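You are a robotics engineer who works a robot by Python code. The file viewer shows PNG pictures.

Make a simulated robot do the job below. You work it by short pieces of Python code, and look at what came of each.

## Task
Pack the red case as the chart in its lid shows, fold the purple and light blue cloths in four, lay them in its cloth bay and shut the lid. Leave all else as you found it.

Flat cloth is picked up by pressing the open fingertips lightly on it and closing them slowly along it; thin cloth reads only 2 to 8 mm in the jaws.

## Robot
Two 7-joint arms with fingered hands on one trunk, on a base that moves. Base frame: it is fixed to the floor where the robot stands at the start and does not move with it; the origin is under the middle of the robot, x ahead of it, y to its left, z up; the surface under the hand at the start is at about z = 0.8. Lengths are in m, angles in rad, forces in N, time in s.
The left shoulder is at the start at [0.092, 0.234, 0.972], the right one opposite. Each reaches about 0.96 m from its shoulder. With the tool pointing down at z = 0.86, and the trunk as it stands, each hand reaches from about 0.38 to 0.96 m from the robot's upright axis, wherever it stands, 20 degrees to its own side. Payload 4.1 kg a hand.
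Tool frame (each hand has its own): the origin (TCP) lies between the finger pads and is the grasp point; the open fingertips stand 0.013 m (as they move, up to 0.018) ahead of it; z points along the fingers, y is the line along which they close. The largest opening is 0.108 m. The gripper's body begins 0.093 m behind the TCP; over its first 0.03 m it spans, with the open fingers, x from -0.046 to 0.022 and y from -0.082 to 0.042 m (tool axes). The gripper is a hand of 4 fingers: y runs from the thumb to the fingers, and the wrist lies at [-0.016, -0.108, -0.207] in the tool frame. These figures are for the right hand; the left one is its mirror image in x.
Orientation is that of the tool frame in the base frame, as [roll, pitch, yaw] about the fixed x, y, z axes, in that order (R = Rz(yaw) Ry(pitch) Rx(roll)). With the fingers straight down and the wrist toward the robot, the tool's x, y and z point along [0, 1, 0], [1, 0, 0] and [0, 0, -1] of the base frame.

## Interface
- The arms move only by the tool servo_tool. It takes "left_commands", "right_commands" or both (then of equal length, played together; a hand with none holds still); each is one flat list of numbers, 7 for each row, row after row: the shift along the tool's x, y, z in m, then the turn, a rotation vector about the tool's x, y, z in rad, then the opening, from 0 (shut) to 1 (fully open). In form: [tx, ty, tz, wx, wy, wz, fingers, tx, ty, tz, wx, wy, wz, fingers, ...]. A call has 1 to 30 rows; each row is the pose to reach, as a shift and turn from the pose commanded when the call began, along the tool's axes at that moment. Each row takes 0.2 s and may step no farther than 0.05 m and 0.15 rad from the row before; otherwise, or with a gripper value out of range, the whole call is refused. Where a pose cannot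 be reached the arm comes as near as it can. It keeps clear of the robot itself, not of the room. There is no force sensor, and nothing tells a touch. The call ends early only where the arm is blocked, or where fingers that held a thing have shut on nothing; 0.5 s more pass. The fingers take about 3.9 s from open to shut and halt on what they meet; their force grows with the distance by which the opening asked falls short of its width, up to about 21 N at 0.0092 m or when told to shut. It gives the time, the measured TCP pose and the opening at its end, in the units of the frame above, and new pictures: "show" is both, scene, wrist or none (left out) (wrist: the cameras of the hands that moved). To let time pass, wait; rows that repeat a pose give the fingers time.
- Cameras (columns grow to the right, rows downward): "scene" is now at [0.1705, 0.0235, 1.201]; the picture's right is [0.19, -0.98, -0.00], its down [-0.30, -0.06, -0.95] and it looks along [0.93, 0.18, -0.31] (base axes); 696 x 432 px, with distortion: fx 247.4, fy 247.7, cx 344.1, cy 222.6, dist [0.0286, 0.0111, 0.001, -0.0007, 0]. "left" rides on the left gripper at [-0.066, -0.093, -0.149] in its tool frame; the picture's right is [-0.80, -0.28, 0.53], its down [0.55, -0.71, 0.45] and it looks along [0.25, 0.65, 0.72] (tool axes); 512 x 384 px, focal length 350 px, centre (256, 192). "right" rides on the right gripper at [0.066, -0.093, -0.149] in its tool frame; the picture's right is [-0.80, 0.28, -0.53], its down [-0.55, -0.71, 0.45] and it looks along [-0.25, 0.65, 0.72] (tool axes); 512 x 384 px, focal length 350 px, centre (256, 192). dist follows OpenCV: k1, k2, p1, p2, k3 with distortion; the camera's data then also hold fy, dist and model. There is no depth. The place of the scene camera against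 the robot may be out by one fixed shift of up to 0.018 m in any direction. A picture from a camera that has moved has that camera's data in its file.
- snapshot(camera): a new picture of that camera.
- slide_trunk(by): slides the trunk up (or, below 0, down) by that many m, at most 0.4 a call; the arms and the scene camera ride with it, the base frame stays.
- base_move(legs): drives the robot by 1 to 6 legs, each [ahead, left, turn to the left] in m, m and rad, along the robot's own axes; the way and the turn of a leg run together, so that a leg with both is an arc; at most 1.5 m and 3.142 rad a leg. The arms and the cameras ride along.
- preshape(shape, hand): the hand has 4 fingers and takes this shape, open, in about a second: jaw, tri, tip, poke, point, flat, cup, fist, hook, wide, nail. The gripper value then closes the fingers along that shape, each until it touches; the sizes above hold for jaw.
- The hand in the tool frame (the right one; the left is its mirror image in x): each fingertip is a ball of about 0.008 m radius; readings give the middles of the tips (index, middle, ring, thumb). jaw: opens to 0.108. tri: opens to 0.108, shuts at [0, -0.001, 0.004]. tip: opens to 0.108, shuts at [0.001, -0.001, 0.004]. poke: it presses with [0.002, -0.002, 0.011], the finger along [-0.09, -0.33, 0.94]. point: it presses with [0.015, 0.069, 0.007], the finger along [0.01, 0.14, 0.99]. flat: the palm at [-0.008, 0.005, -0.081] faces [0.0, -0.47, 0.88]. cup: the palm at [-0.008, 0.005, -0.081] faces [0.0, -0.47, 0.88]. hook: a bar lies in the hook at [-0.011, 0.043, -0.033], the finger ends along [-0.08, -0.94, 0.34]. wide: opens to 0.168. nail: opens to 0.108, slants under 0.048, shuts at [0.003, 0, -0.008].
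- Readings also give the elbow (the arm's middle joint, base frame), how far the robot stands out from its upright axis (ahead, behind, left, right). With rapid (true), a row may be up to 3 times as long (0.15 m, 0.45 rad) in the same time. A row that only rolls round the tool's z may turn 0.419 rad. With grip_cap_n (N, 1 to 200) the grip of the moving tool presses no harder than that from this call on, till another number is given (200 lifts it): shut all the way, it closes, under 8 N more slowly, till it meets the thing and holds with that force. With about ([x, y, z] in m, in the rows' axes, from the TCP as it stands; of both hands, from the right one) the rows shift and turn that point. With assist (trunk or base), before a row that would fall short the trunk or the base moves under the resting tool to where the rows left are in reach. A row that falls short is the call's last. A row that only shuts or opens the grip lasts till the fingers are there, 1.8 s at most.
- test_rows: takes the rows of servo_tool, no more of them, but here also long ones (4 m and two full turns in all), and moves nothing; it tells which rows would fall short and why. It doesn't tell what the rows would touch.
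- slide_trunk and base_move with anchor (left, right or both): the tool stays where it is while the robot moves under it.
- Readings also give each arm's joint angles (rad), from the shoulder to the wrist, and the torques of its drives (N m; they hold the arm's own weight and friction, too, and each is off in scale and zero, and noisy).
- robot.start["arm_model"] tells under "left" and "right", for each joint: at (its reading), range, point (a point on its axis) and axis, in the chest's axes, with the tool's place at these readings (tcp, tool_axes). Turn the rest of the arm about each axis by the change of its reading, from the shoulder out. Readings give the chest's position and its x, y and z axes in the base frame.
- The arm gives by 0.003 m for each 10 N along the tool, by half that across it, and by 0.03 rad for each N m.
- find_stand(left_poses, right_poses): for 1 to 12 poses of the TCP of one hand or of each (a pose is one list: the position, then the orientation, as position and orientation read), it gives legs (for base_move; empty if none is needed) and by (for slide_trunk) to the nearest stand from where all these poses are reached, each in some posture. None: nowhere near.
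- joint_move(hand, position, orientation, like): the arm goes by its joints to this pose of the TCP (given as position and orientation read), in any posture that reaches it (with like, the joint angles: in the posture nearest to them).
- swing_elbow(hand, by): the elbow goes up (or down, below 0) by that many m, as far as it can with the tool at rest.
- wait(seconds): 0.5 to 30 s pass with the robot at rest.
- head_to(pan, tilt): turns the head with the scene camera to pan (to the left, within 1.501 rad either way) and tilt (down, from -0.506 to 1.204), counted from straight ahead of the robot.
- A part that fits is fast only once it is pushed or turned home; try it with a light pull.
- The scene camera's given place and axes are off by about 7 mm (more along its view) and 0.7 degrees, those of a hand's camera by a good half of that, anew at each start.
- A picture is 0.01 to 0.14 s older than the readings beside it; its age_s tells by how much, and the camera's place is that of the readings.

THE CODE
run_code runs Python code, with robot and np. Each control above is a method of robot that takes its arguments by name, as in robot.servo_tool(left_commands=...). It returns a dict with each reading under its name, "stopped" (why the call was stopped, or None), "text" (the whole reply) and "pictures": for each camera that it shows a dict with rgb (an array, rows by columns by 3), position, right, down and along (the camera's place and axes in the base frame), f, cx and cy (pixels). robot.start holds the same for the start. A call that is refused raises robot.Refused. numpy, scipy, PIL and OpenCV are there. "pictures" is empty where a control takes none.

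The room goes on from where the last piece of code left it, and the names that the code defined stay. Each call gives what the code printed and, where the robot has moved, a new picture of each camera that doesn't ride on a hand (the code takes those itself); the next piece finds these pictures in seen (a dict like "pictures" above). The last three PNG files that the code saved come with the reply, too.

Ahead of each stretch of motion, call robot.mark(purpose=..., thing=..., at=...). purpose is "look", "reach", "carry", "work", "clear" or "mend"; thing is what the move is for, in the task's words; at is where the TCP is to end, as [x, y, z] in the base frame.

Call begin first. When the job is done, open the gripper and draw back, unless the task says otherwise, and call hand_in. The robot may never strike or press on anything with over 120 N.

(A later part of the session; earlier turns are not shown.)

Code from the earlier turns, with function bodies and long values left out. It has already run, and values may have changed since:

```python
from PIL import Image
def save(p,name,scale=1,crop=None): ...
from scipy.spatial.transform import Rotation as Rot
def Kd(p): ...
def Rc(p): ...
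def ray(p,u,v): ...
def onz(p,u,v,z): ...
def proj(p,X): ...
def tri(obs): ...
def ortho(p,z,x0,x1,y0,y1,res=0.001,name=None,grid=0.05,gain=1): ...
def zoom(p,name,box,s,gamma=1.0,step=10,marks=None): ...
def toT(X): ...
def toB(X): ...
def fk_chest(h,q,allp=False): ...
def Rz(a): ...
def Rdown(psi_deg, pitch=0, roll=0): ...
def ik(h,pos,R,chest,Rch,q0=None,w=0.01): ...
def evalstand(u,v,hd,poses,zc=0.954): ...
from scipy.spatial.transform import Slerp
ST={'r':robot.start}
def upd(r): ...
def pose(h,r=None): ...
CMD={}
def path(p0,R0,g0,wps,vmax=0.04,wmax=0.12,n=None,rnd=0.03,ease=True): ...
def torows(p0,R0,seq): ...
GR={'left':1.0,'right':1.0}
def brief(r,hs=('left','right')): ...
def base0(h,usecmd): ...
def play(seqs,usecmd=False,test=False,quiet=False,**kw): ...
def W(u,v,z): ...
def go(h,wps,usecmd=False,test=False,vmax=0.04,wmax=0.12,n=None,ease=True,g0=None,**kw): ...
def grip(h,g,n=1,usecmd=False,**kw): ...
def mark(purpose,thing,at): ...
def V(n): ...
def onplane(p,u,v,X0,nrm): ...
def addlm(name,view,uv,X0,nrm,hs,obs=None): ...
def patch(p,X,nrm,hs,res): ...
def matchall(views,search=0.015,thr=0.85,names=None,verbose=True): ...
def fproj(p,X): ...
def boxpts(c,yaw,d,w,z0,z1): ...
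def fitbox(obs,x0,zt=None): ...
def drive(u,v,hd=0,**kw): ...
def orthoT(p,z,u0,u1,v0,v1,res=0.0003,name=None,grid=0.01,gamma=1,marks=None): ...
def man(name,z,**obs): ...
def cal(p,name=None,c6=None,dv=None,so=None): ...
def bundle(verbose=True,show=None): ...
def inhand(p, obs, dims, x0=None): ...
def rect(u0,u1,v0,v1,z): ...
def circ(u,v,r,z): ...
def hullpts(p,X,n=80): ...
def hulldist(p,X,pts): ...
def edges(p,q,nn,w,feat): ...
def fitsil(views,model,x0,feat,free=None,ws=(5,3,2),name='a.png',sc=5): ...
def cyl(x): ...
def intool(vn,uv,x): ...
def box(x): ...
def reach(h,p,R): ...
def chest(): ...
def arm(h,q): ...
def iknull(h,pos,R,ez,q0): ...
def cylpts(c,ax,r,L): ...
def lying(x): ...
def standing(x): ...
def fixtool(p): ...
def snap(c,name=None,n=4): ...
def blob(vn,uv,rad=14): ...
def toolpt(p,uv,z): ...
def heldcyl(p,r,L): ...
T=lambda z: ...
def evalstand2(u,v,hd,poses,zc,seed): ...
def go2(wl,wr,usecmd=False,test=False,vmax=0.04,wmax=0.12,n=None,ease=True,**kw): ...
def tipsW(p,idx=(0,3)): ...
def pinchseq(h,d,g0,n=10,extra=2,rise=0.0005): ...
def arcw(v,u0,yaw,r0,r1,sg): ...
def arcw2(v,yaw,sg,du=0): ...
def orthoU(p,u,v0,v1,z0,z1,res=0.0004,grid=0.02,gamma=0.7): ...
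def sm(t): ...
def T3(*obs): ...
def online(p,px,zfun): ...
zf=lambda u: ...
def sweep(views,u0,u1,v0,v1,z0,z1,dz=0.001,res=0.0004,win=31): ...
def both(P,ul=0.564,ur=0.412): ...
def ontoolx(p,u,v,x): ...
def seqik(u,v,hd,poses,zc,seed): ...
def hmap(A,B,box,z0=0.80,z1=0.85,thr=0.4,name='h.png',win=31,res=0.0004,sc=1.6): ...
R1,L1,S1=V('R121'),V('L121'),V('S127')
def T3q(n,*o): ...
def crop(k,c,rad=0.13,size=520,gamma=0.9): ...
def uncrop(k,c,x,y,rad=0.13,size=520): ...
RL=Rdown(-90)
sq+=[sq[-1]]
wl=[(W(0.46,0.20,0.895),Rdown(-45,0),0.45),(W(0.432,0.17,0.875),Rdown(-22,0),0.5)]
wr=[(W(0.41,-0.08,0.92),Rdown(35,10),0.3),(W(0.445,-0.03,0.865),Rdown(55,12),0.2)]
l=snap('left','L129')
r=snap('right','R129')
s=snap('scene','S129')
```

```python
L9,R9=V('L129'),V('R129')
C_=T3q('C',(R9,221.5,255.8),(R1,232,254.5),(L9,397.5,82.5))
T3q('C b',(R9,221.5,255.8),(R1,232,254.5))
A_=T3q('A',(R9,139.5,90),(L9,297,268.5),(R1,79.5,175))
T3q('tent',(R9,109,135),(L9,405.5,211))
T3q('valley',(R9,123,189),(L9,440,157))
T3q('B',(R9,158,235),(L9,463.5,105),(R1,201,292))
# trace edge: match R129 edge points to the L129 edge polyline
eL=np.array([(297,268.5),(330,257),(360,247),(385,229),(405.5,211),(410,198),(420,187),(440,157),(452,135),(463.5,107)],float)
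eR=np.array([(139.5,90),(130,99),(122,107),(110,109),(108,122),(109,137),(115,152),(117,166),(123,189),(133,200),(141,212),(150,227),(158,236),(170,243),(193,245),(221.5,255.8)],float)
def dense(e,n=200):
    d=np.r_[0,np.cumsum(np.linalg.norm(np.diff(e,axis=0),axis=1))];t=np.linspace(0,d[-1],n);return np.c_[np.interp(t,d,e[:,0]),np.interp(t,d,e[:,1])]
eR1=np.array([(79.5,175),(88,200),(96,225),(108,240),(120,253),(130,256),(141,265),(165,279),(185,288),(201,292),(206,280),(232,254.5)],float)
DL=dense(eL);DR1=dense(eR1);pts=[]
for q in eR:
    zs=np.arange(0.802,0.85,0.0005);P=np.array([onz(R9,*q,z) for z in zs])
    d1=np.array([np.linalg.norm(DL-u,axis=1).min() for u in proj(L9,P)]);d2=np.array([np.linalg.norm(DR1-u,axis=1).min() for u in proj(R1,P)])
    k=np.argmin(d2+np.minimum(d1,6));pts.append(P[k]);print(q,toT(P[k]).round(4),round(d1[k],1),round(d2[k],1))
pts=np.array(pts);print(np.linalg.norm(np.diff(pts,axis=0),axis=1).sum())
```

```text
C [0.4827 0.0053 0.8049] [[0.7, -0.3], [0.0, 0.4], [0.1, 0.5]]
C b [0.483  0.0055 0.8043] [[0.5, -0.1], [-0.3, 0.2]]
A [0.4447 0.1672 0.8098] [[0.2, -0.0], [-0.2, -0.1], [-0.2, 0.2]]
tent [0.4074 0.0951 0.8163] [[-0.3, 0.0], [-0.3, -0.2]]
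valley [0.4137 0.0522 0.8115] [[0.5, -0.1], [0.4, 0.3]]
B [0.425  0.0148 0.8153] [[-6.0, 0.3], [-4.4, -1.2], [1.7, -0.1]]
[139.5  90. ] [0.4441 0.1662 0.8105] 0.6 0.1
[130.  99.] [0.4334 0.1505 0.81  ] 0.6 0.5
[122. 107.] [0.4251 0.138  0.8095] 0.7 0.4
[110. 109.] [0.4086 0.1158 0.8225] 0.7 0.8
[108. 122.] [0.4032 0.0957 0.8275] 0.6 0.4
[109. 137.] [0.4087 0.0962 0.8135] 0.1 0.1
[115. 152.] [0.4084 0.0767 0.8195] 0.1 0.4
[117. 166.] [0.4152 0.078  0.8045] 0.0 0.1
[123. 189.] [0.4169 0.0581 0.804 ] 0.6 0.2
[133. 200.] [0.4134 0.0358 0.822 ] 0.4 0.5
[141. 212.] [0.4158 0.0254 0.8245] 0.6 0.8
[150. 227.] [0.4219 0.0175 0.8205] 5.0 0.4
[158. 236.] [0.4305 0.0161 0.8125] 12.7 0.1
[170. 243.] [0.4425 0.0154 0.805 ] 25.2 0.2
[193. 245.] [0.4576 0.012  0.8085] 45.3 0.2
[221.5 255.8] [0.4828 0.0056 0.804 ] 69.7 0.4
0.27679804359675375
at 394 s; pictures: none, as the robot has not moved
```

```python
def trace(pa,qs,pb,eb,z0=0.802,z1=0.86):
    D=dense(np.array(eb,float));out=[]
    for q in qs:
        zs=np.arange(z0,z1,0.0005);P=np.array([onz(pa,*q,z) for z in zs]);d=np.array([np.linalg.norm(D-u,axis=1).min() for u in proj(pb,P)]);k=np.argmin(d);out.append(P[k]);print(q,toT(P[k]).round(4),round(d[k],1))
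    return out
trace(L9,[(289,243),(279,211),(268,188)],R9,[(139.5,90),(160,100),(172,113),(186,122)])
for q in [(215,214),(219,235),(178,208),(200,208),(230,203)]: print(q,toT(onz(R9,*q,0.804)).round(4))
print('ridge right boundary');trace(R9,[(178,207),(200,207),(230,203)],R1,[(203,285),(207,268),(215,250),(224,235),(233,215)],0.805)
a=orthoT(L9,0.808,0.39,0.53,0.08,0.22,res=0.0002,grid=0.01)
b=orthoT(R9,0.804,0.39,0.53,-0.05,0.09,res=0.0002,grid=0.01)
Image.fromarray(np.hstack([a,b])).save('o.png')
```

```text
(289, 243) [0.4615 0.1573 0.8125] 0.1
(279, 211) [0.4897 0.1435 0.81  ] 4.2
(268, 188) [0.4978 0.1353 0.828 ] 24.2
(215, 214) [0.4891 0.043  0.804 ]
(219, 235) [0.4865 0.0234 0.804 ]
(178, 208) [0.4565 0.0459 0.804 ]
(200, 208) [0.4763 0.0477 0.804 ]
(230, 203) [0.509  0.0558 0.804 ]
ridge right boundary
(178, 207) [0.438  0.0268 0.831 ] 0.2
(200, 207) [0.4554 0.0287 0.8305] 0.1
(230, 203) [0.4784 0.0309 0.8355] 0.1
at 394 s; pictures: o.png
```

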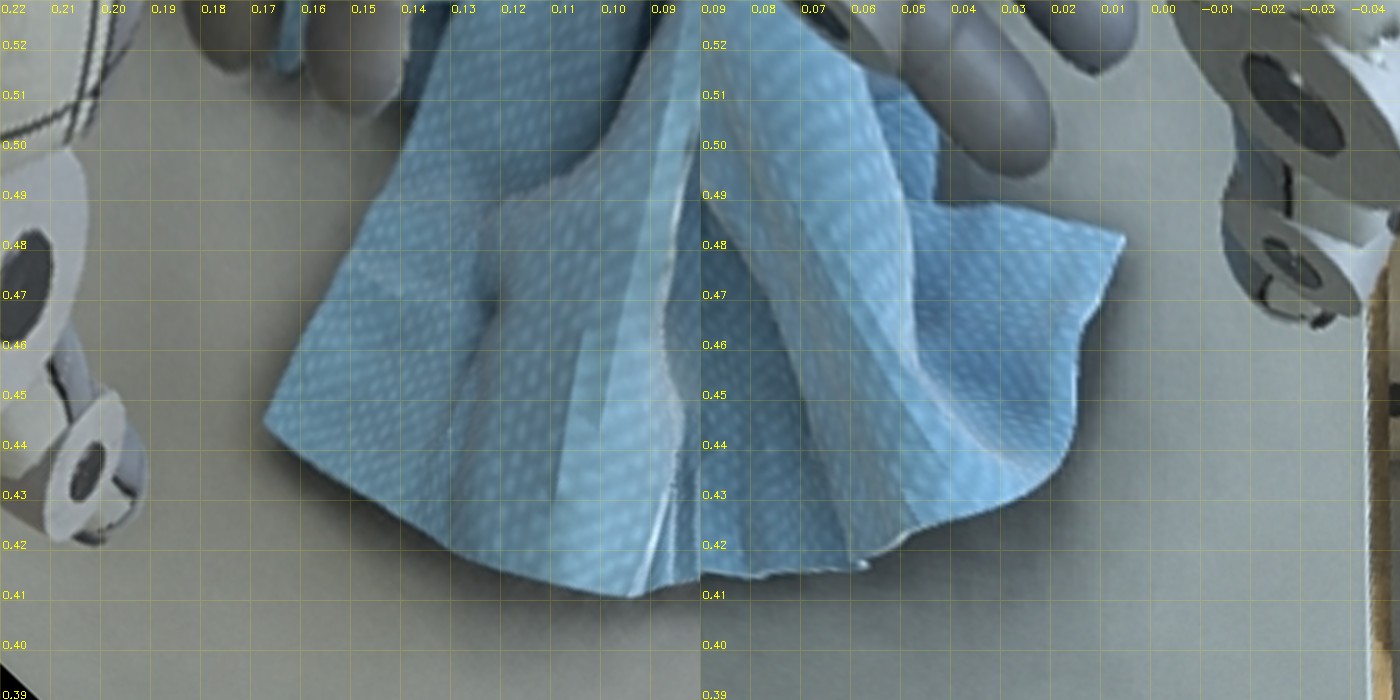

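```python
def yf(g): return 0.008+0.0535*g
def FP(u,v,z,R,g,x=0.0): return W(u,v,z)-R@np.array([x,yf(g),0.0042])
RLa=Rdown(-30,-5);RRa=Rdown(0,0,22);gl=0.5;gr=0.55
mark('reach','light blue cloth',FP(0.4614,0.135,0.8073,RLa,gl))
wl=[(FP(0.4605,0.139,0.84,RLa,gl),RLa,gl,0.02),(FP(0.4614,0.135,0.817,RLa,gl),RLa,gl,0.01),(FP(0.4614,0.135,0.8073,RLa,gl),RLa,gl,0.005)]
wr=[(FP(0.468,0.005,0.845,RRa,gr,0.0087),RRa,gr,0.02),(FP(0.468,0.024,0.816,RRa,gr,0.0087),RRa,gr,0.012),(FP(0.468,0.029,0.8076,RRa,gr,0.0087),RRa,gr,0.005)]
go2(wl,wr,test=True,wmax=0.14)
go2(wl,wr,wmax=0.14)
l=snap('left','L130');r=snap('right','R130');s=snap('scene','S130')
zoom(l,'a.png',(150,40,512,384),2.7,gamma=0.9,step=20)
zoom(r,'b.png',(0,40,362,384),2.7,gamma=0.9,step=20)
```

```text
14 rows: every row is in reach
left fingertips at the last pose, as now bent (base frame): [[0.469, -0.077, 0.807], [0.484, -0.066, 0.807], [0.477, -0.026, 0.874], [0.439, -0.013, 0.814]]
right fingertips at the last pose, as now bent (base frame): [[0.42, -0.162, 0.808], [0.411, -0.177, 0.8], [0.372, -0.203, 0.854], [0.38, -0.154, 0.805]]
t 396.9 stopped None
  left T [0.4318 0.1521 0.8162] yaw -30.0 z [-0.069  0.044 -0.997] gap 0.0539 q [1.527, 0.7, -1.787, 1.871, 0.846, -0.82, 1.337]
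  right T [0.4305 0.0185 0.8153] yaw -0.1 z [ 0.013  0.372 -0.928] gap 0.0586 q [0.97, 1.042, -1.321, 2.059, 0.518, -0.887, 1.698]
at 397 s; pictures: scene, a.png, b.png
```

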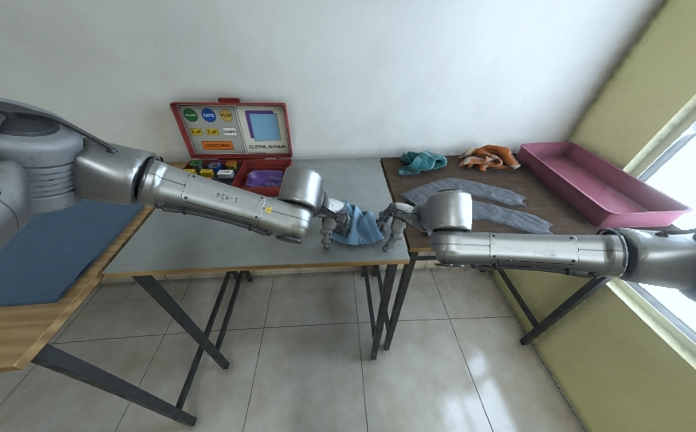

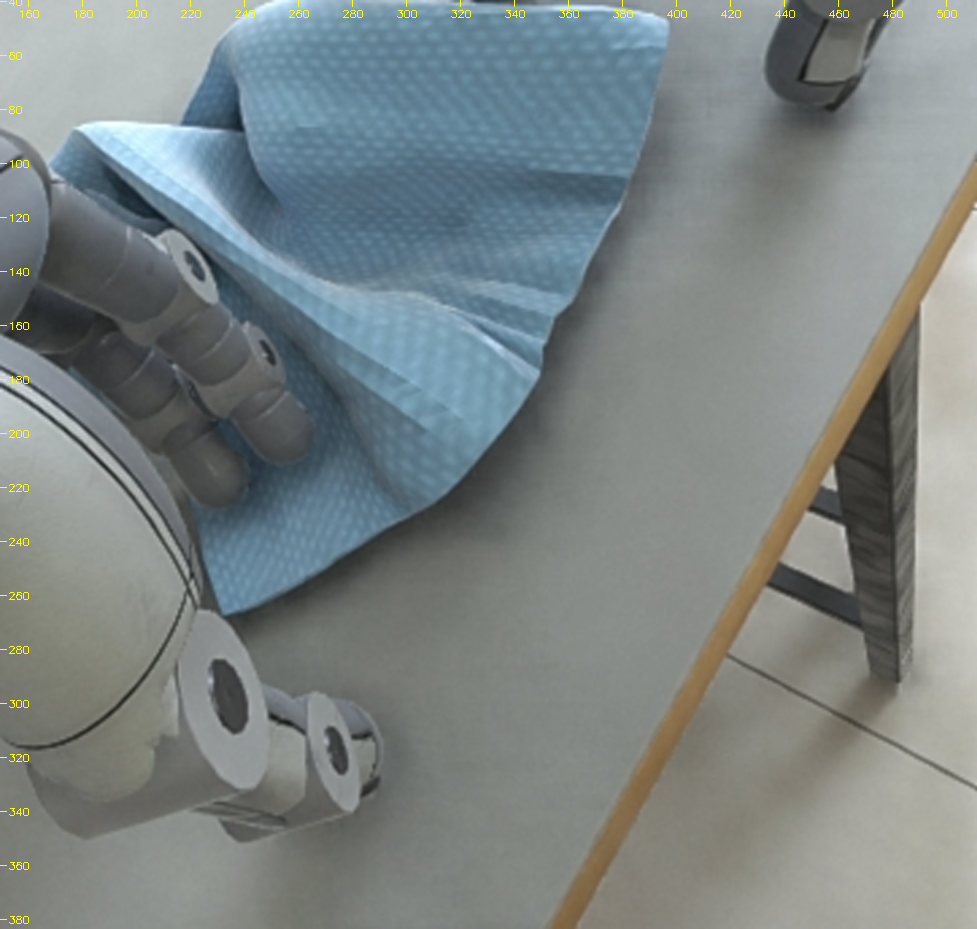

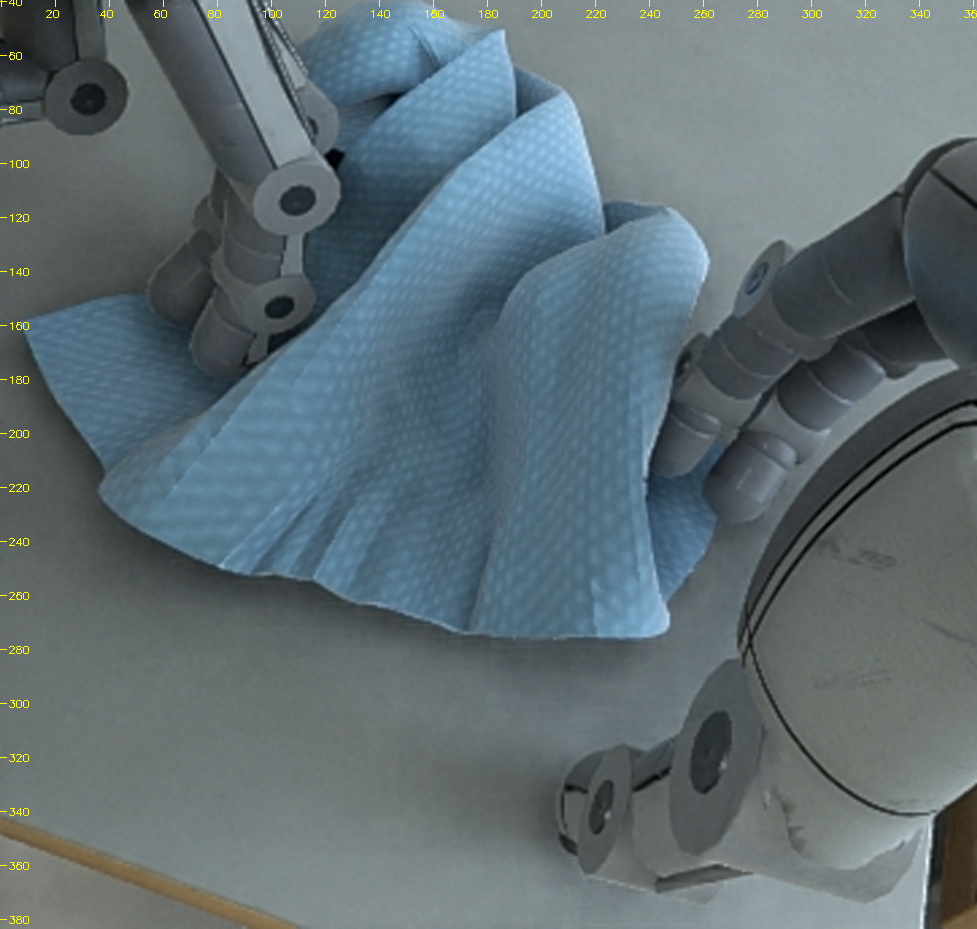

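```python
def tipsT(h):
    p,R=pose(h);return np.array([toT(p+R@np.array(t)) for t in ST['r'][h+'_fingertips']]).round(4)
print(tipsT('right'),tipsT('left'),ST['r']['right_joint torques'])
mark('mend','light blue cloth',FP(0.468,0.027,0.8076,Rdown(0,-3,-2),gr,0.0087))
RRa=Rdown(0,-3,-2)
sq=path(*pose('right'),gr,[(FP(0.468,0.0275,0.8125,Rdown(0,-1,10),gr,0.0087),Rdown(0,-1,10),gr,0.004),(FP(0.468,0.027,0.8076,RRa,gr,0.0087),RRa,gr,0.004)],wmax=0.1)
for p,R,g in sq: print(toT(p+R@[0.0087,yf(g),0.0043]).round(4),toT(p+R@[-0.0098,yf(g),0.004]).round(4),toT(p+R@[-0.002,-yf(g),0.003]).round(4))
```

```text
[[ 0.4671  0.0284  0.8152]
 [ 0.4659  0.011   0.8101]
 [ 0.4227 -0.0289  0.8606]
 [ 0.3939  0.0162  0.8109]] [[0.4562 0.1273 0.8088]
 [0.4662 0.1428 0.8097]
 [0.4424 0.1764 0.8766]
 [0.4029 0.1719 0.8164]] [13.14, 4.75, 2.45, 1.12, 0.64, -0.06, -0.02]
[0.468  0.028  0.8145] [0.468  0.0105 0.8087] [0.3932 0.0176 0.8117]
[0.468  0.0278 0.8133] [0.468  0.0098 0.8091] [0.3932 0.0171 0.8125]
[0.468  0.0275 0.8118] [0.468  0.0092 0.8093] [0.3932 0.0167 0.813 ]
[0.468  0.0273 0.8098] [0.468  0.0088 0.8089] [0.3932 0.0165 0.8131]
[0.468  0.0271 0.8082] [0.468  0.0086 0.8086] [0.3933 0.0164 0.8131]
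[0.468  0.027  0.8075] [0.468  0.0085 0.8084] [0.3933 0.0163 0.8131]
at 397 s; pictures: none, as the robot has not moved
```

```python
RRa=Rdown(0,-3,-6)
sq=path(*pose('right'),gr,[(FP(0.468,0.0275,0.8130,Rdown(0,-1,8),gr,0.0087),Rdown(0,-1,8),gr,0.004),(FP(0.468,0.026,0.8080,RRa,gr,0.0087),RRa,gr,0.004)],wmax=0.1)
play({'right':sq})
print(tipsT('right'))
r=snap('right','R131');zoom(r,'b.png',(0,40,362,384),2.7,gamma=0.9,step=20)
RLb=Rdown(-12,-5)
wl=[(FP(0.44,0.185,0.8075,Rdown(-22,-5),gl),Rdown(-22,-5),gl,0.014),(FP(0.415,0.213,0.8075,RLb,gl),RLb,gl,0.014)]
sl=path(*CMD['left'],gl,wl)
sr=[(CMD['right'][0],RRa,gr)]*4+path(*CMD['right'],gr,[(FP(0.432,0.022,0.8080,RRa,gr,0.0087),RRa,gr,0.01)],n=len(sl)-4+1)
for a,b in zip(sl+[sl[-1]],sr): 
    pa=toT(a[0]+a[1]@[0,yf(gl),0.0042]);pb=toT(b[0]+b[1]@[0.0087,yf(gr),0.0042]);print(pa.round(3),pb.round(3),np.linalg.norm(pa-pb).round(3))
t=play({'left':sl,'right':sr},usecmd=True,test=True)
```

```text
t 399.3 stopped None
  right T [0.4307 0.0218 0.8153] yaw 0.3 z [-0.043 -0.103 -0.994] gap 0.0601 q [1.232, 0.871, -1.503, 2.028, 0.674, -1.353, 1.564]
[[0.4676 0.0314 0.8088]
 [0.4702 0.0118 0.8098]
 [0.4263 0.0009 0.8778]
 [0.3939 0.0177 0.8145]]
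[0.459 0.141 0.807] [0.468 0.026 0.808] 0.116
[0.453 0.154 0.807] [0.468 0.026 0.808] 0.129
[0.448 0.167 0.807] [0.468 0.026 0.808] 0.142
[0.442 0.179 0.807] [0.468 0.026 0.808] 0.155
[0.435 0.191 0.807] [0.463 0.025 0.808] 0.168
[0.425 0.201 0.807] [0.453 0.024 0.808] 0.179
[0.418 0.209 0.807] [0.443 0.023 0.808] 0.188
[0.415 0.213 0.807] [0.436 0.022 0.808] 0.192
[0.415 0.213 0.807] [0.432 0.022 0.808] 0.192
9 rows: every row is in reach
left fingertips at the last pose, as now bent (base frame): [[0.46, 0.011, 0.807], [0.472, 0.026, 0.807], [0.453, 0.063, 0.875], [0.413, 0.063, 0.814]]
right fingertips at the last pose, as now bent (base frame): [[0.401, -0.159, 0.801], [0.395, -0.178, 0.802], [0.353, -0.169, 0.871], [0.328, -0.14, 0.808]]
at 399 s; pictures: scene, b.png
```

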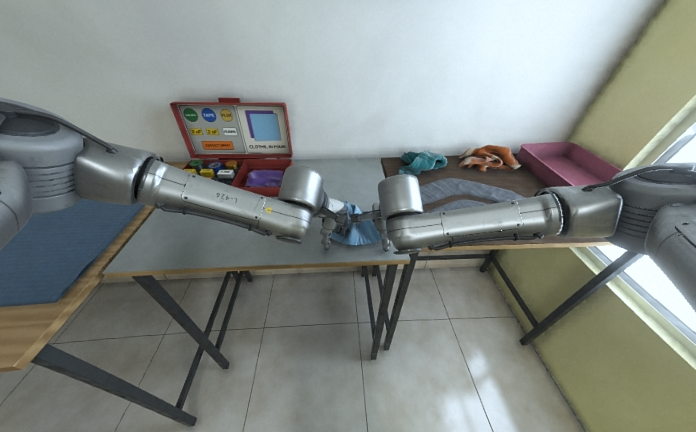

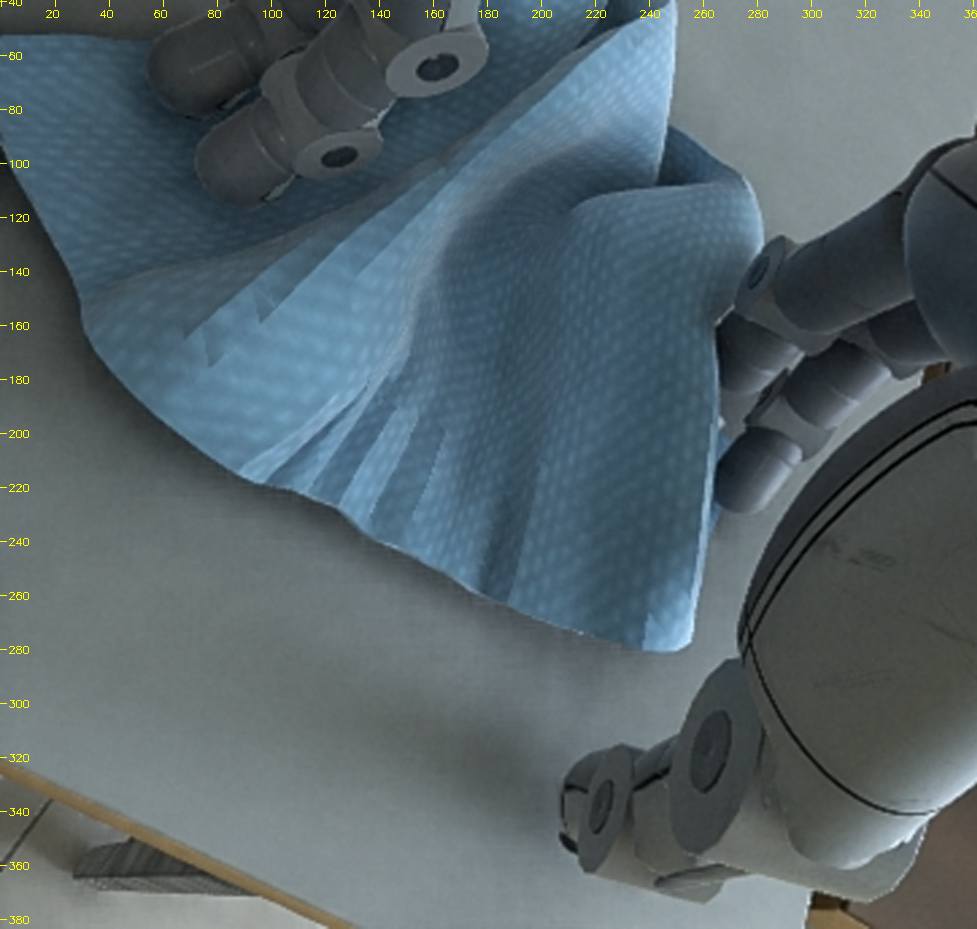

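```python
Ro=Rdown(0,0,22);po=FP(0.468,0.029,0.8076,Ro,gr,0.0087)
pm,Rm=V('R130')['tp'],V('R130')['tR']
pt,Rt=CMD['right']
CMD['right']=(po+Ro@Rm.T@(pt-pm),Ro@Rm.T@Rt)
print(toT(CMD['right'][0]),toT(pose('right')[0]))
pI=FP(0.468,0.030,0.8078,RRa,gr,0.0087)
sr=[((CMD['right'][0]+pI)/2,RRa,gr)]+[(pI,RRa,gr)]*5
sl=[(CMD['left'][0],RLa,gl)]*2+path(*CMD['left'],gl,wl)
sr+=path(pI,RRa,gr,[(FP(0.432,0.024,0.8078,RRa,gr,0.0087),RRa,gr,0.01)],n=len(sl)-6+1)
t=play({'left':sl,'right':sr},usecmd=True,test=True);print(W(0.432,0.024,0.8078))
```

```text
[0.4306 0.0176 0.8075] [0.4307 0.0218 0.8153]
11 rows: every row is in reach
left fingertips at the last pose, as now bent (base frame): [[0.46, 0.011, 0.807], [0.472, 0.026, 0.807], [0.453, 0.063, 0.875], [0.413, 0.063, 0.814]]
right fingertips at the last pose, as now bent (base frame): [[0.402, -0.157, 0.808], [0.397, -0.176, 0.809], [0.353, -0.167, 0.877], [0.33, -0.138, 0.814]]
[ 0.4022 -0.1594  0.8078]
at 399 s; pictures: scene
```

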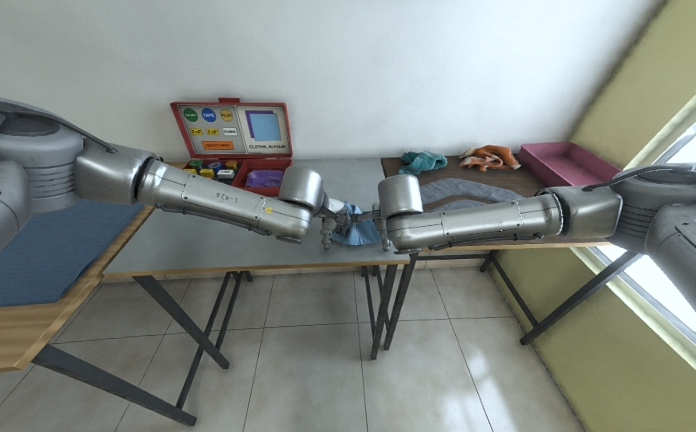

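```python
mark('work','light blue cloth',sl[-1][0])
play({'left':sl,'right':sr},usecmd=True)
print(tipsT('right'),tipsT('left'))
l=snap('left','L132');r=snap('right','R132');s=snap('scene','S132')
zoom(l,'a.png',(150,0,512,384),2.5,gamma=0.9,step=20)
zoom(r,'b.png',(0,0,362,384),2.5,gamma=0.9,step=20)
```

```text
t 402.0 stopped None
  left T [0.3817 0.2212 0.816 ] yaw -12.1 z [-0.076  0.021 -0.997] gap 0.0542 q [1.454, 0.85, -1.777, 2.128, 0.686, -1.091, 1.696]
  right T [0.3945 0.018  0.8157] yaw -0.2 z [-0.038 -0.11  -0.993] gap 0.0592 q [1.21, 0.901, -1.513, 2.15, 0.63, -1.428, 1.635]
[[ 0.4306  0.0263  0.809 ]
 [ 0.4324  0.0085  0.812 ]
 [ 0.3896 -0.0023  0.8783]
 [ 0.3577  0.0143  0.8147]] [[0.413  0.204  0.8093]
 [0.4164 0.2227 0.8092]
 [0.3841 0.2476 0.8764]
 [0.3481 0.2312 0.8161]]
at 402 s; pictures: scene, a.png, b.png
```

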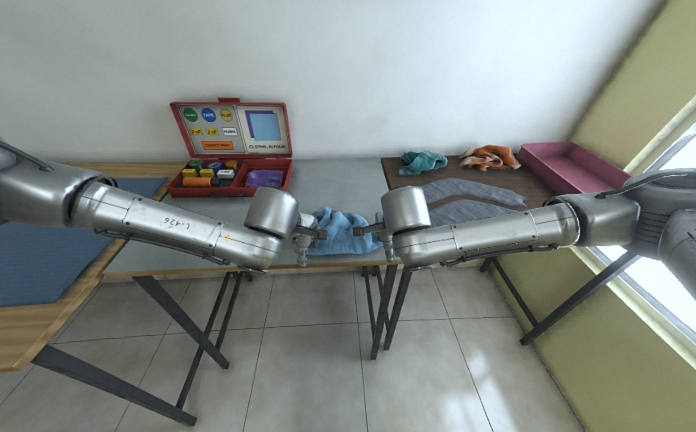

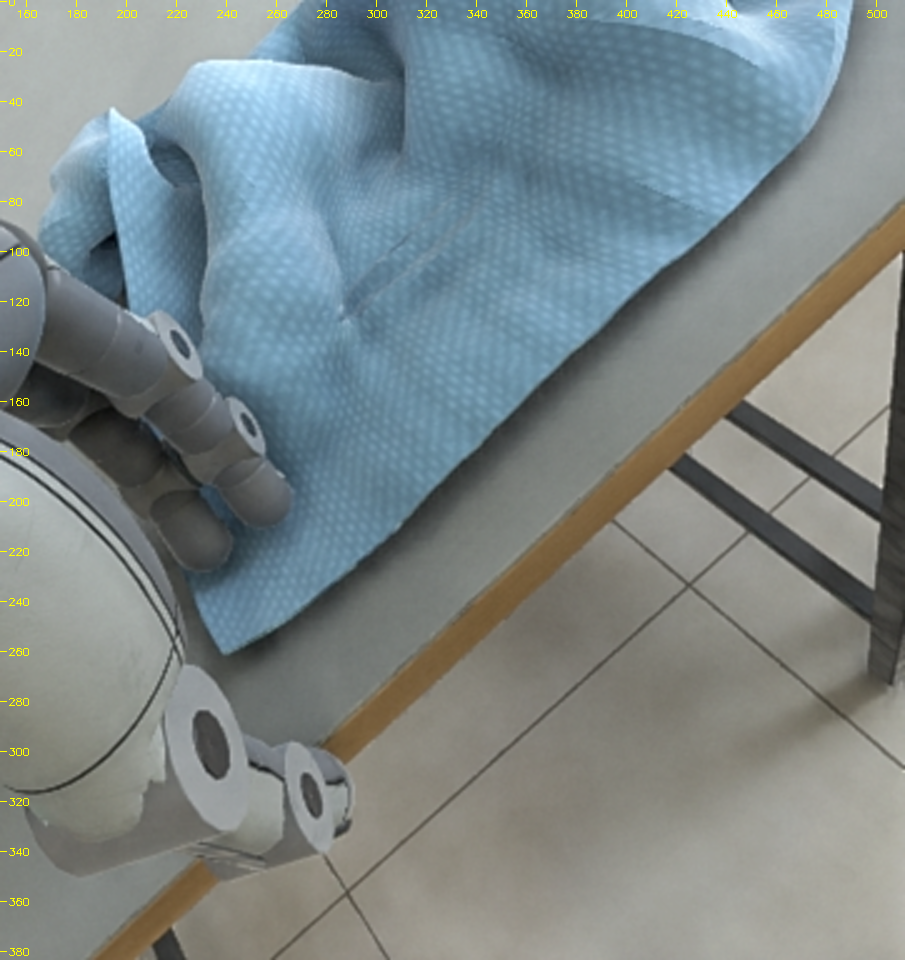

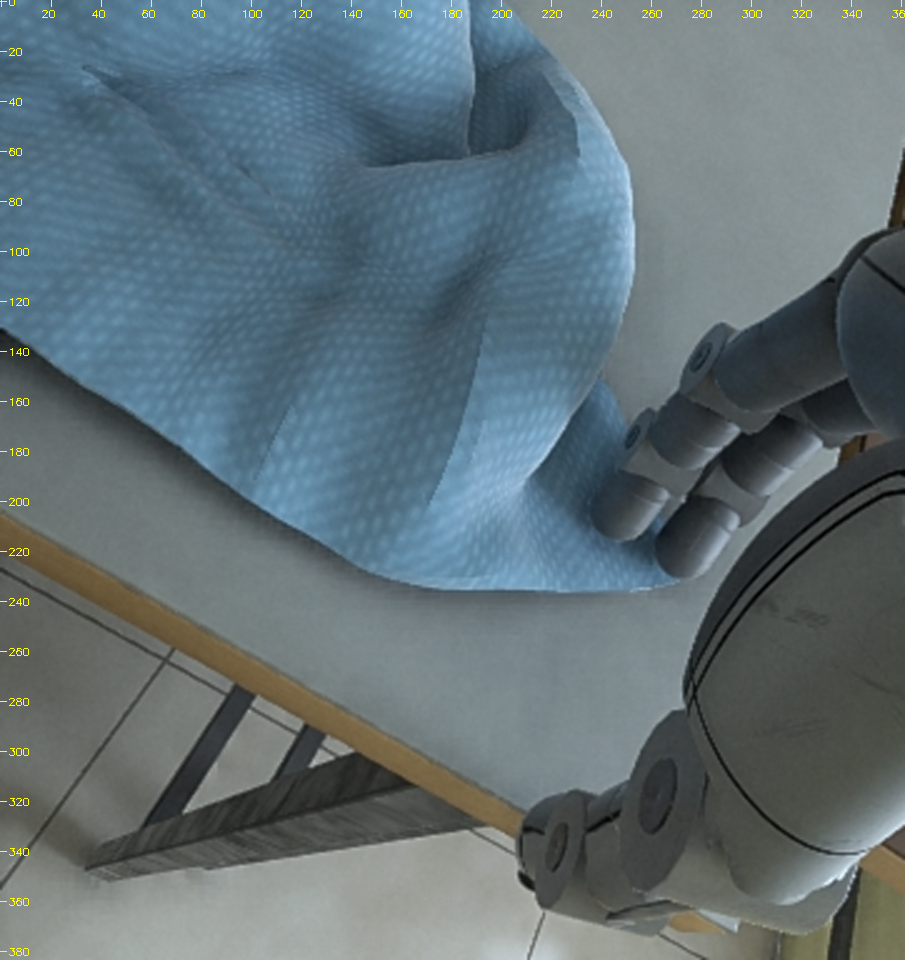

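```python
a=orthoT(l,0.805,0.33,0.53,0.07,0.28,res=0.0003,grid=0.01)
b=orthoT(r,0.805,0.33,0.53,-0.05,0.16,res=0.0003,grid=0.01)
Image.fromarray(np.hstack([a,b])).save('o.png')
orthoT(s,0.805,0.33,0.65,-0.06,0.30,res=0.0005,grid=0.02,name='o2.png')
print(toT(onz(l,400,202,0.8016)),toT(onz(l,300,283,0.8016)),toT(onz(r,100,264,0.8016)),toT(onz(r,200,322,0.8016)))
```

```text
[0.3541 0.1497 0.8016] [0.358  0.215  0.8016] [0.361  0.0766 0.8016] [0.3613 0.0221 0.8016]
at 402 s; pictures: o.png, o2.png
```

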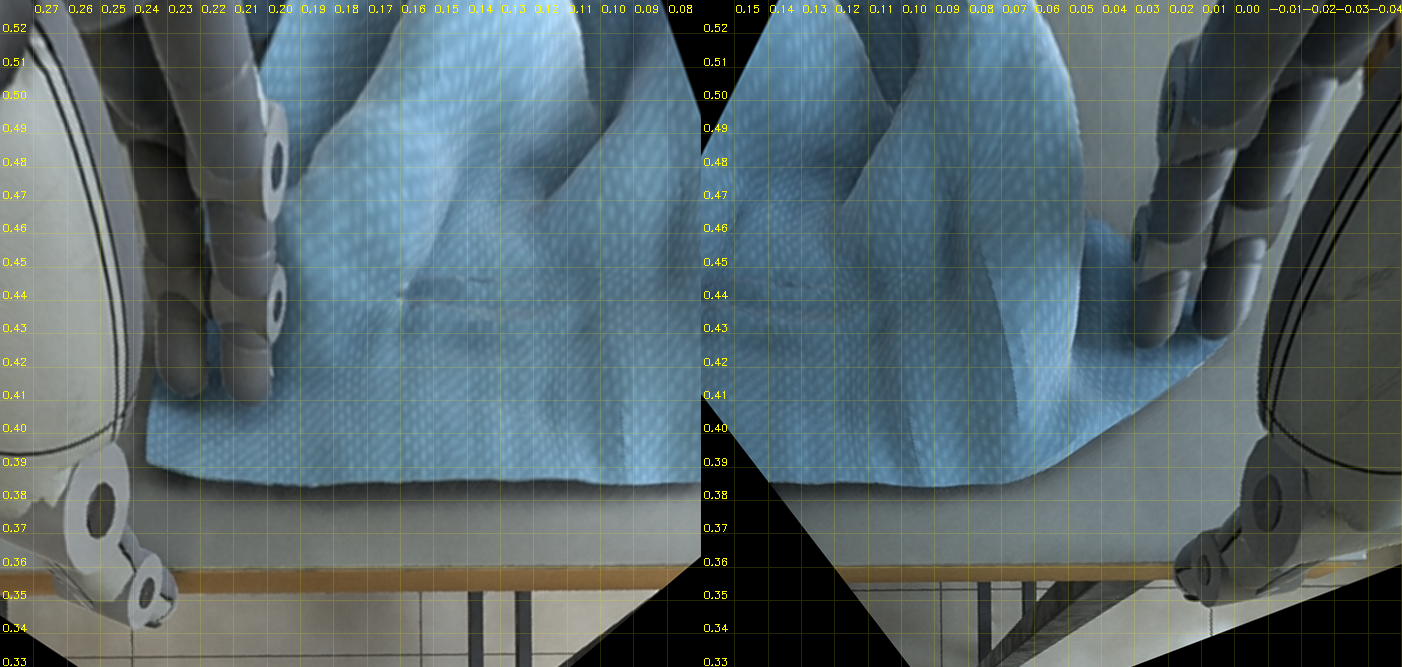

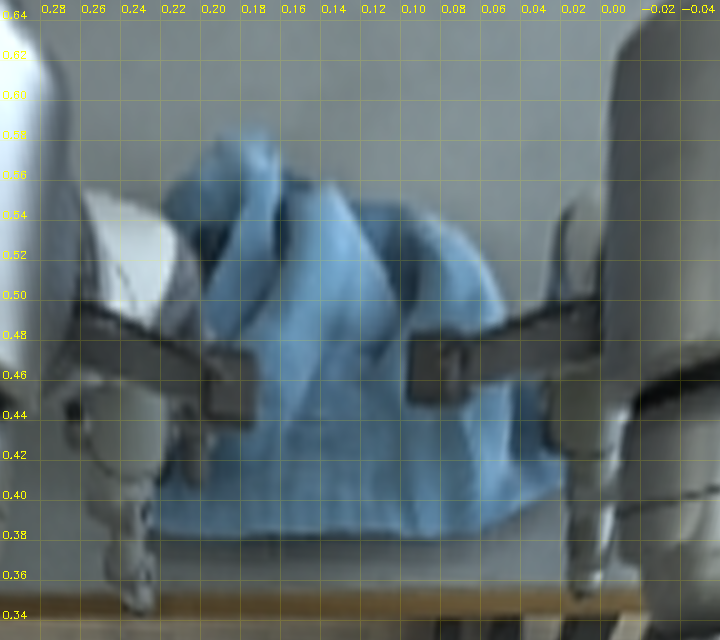

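```python
RLc=Rdown(-4,-5)
RRb=Rdown(-3,-3,-6)
mark('work','light blue cloth',FP(0.385,0.022,0.8078,RRb,gr,0.0087))
wl=[(FP(0.405,0.2215,0.8075,RLc,gl),RLc,gl,0.006)]
wr=[(FP(0.385,0.021,0.8078,RRb,gr,0.0087),RRb,gr,0.012)]
go2(wl,wr,usecmd=True)
print(tipsT('right'),tipsT('left'))
l=snap('left','L133');r=snap('right','R133')
a=orthoT(l,0.805,0.33,0.53,0.07,0.28,res=0.0003,grid=0.01)
b=orthoT(r,0.805,0.33,0.53,-0.05,0.16,res=0.0003,grid=0.01)
Image.fromarray(np.hstack([a,b])).save('o.png')
zoom(r,'b.png',(0,0,362,384),2.5,gamma=0.9,step=20)
```

```text
t 403.6 stopped None
  left T [0.3712 0.2247 0.8162] yaw -4.1 z [-0.08   0.008 -0.997] gap 0.0542 q [1.454, 0.838, -1.777, 2.168, 0.691, -1.199, 1.845]
  right T [0.3467 0.0166 0.8148] yaw -2.7 z [-0.043 -0.103 -0.994] gap 0.0595 q [1.176, 0.916, -1.527, 2.292, 0.592, -1.545, 1.752]
[[ 0.3832  0.0232  0.8081]
 [ 0.3841  0.0054  0.811 ]
 [ 0.341  -0.0039  0.8773]
 [ 0.3098  0.0144  0.8138]] [[0.4041 0.2127 0.8095]
 [0.4066 0.2305 0.8099]
 [0.37   0.2513 0.8765]
 [0.3365 0.2299 0.8163]]
at 404 s; pictures: scene, o.png, b.png
```

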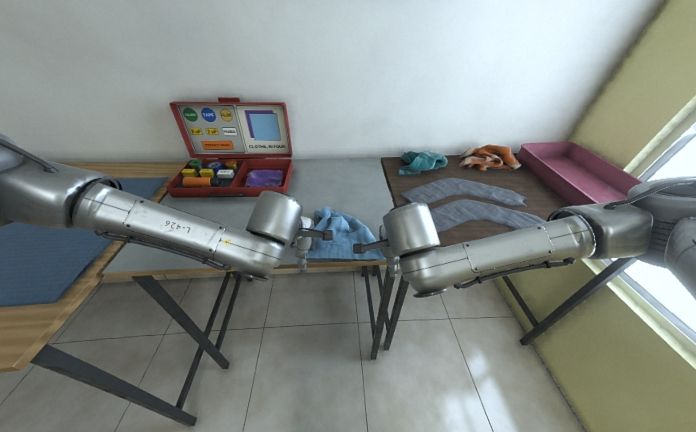

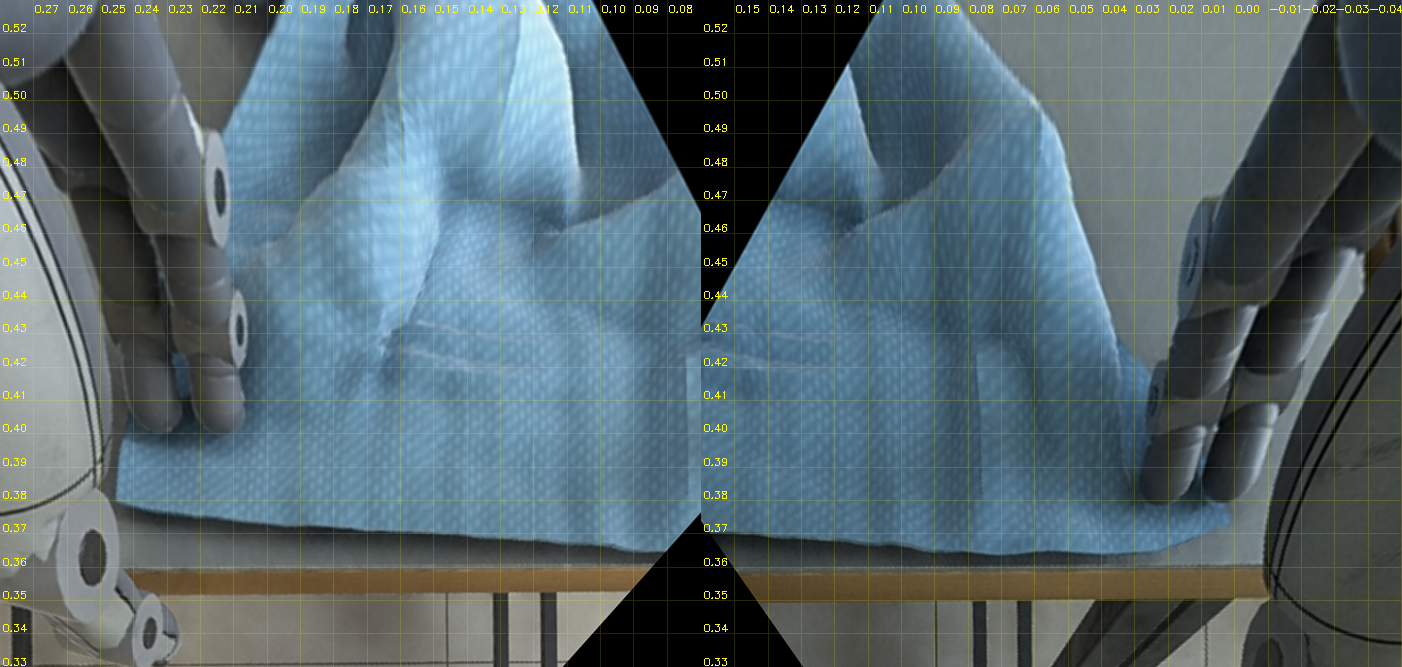

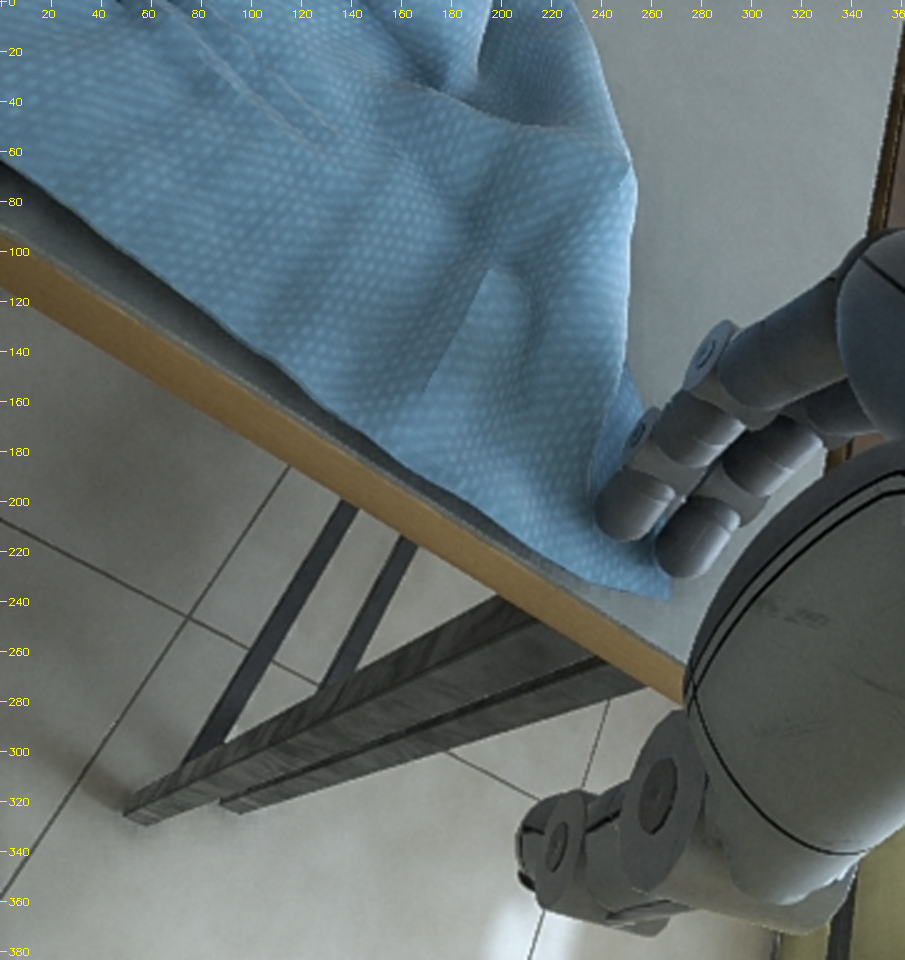

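```python
RR0=Rdown(0,-3,0)
def fseq(F0,F1,R0,R1,g0,g1,n,x=0.0):
    sl_=Slerp([0,1],Rot.from_matrix([R0,R1]));out=[]
    for k in range(1,n+1):
        t=k/n;R=sl_(t).as_matrix();g=g0+(g1-g0)*t;F=np.array(F0)*(1-t)+np.array(F1)*t
        out.append((FP(*F,R,g,x),R,g))
    return out
hop=path(*CMD['right'],gr,[(FP(0.386,0.014,0.817,RRb,gr),RRb,gr,0.008),(FP(0.396,0.0245,0.819,RR0,0.5),RR0,0.5,0.008),(FP(0.3965,0.0255,0.8075,RR0,0.5),RR0,0.5,0.005)])
RP=Rdown(0,30)
sr=hop+fseq((0.3965,0.0255,0.8075),(0.3645,0.0265,0.8078),RR0,RP,0.5,0.42,6)
sl=[(CMD['left'][0],RLc,gl)]*len(hop)+fseq((0.405,0.2215,0.8075),(0.3645,0.2205,0.8078),RLc,RP,0.5,0.42,6)
t=play({'left':sl,'right':sr},usecmd=True,test=True)
print([toT(x) for x in [[0.41,0.06,0.8]]], len(hop))
```

```text
13 rows: every row is in reach
left fingertips at the last pose, as now bent (base frame): [[0.423, 0.036, 0.81], [0.43, 0.054, 0.809], [0.376, 0.099, 0.843], [0.373, 0.074, 0.775]]
right fingertips at the last pose, as now bent (base frame): [[0.351, -0.122, 0.811], [0.344, -0.138, 0.811], [0.272, -0.125, 0.843], [0.287, -0.106, 0.774]]
[array([0.347 , 0.2264, 0.8   ])] 7
at 404 s; pictures: scene
```

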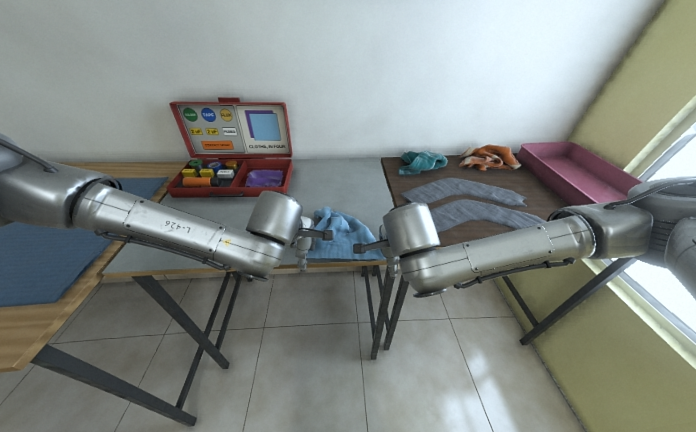

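```python
mark('reach','light blue cloth',sl[-1][0])
play({'left':sl,'right':sr},usecmd=True)
print(tipsT('right'),tipsT('left'))
l=snap('left','L134');r=snap('right','R134')
zoom(l,'a.png',(150,60,512,384),2.7,gamma=0.9,step=20)
zoom(r,'b.png',(0,60,362,384),2.7,gamma=0.9,step=20)
```

```text
t 406.9 stopped None
  left T [0.3362 0.2211 0.7969] yaw 0.0 z [ 0.5    0.    -0.866] gap 0.0474 q [1.222, 0.684, -1.998, 2.232, -0.176, -1.752, 2.196]
  right T [0.336  0.0288 0.7964] yaw -0.2 z [ 0.509 -0.002 -0.86 ] gap 0.0468 q [0.911, 0.859, -1.721, 2.257, -0.375, -1.63, 1.927]
[[0.3649 0.0387 0.8084]
 [0.3658 0.0201 0.8088]
 [0.2993 0.0023 0.8432]
 [0.3107 0.0259 0.7781]] [[0.3637 0.2119 0.8094]
 [0.366  0.2299 0.8101]
 [0.3006 0.2484 0.8446]
 [0.3112 0.224  0.7784]]
at 408 s; pictures: scene, a.png, b.png
```

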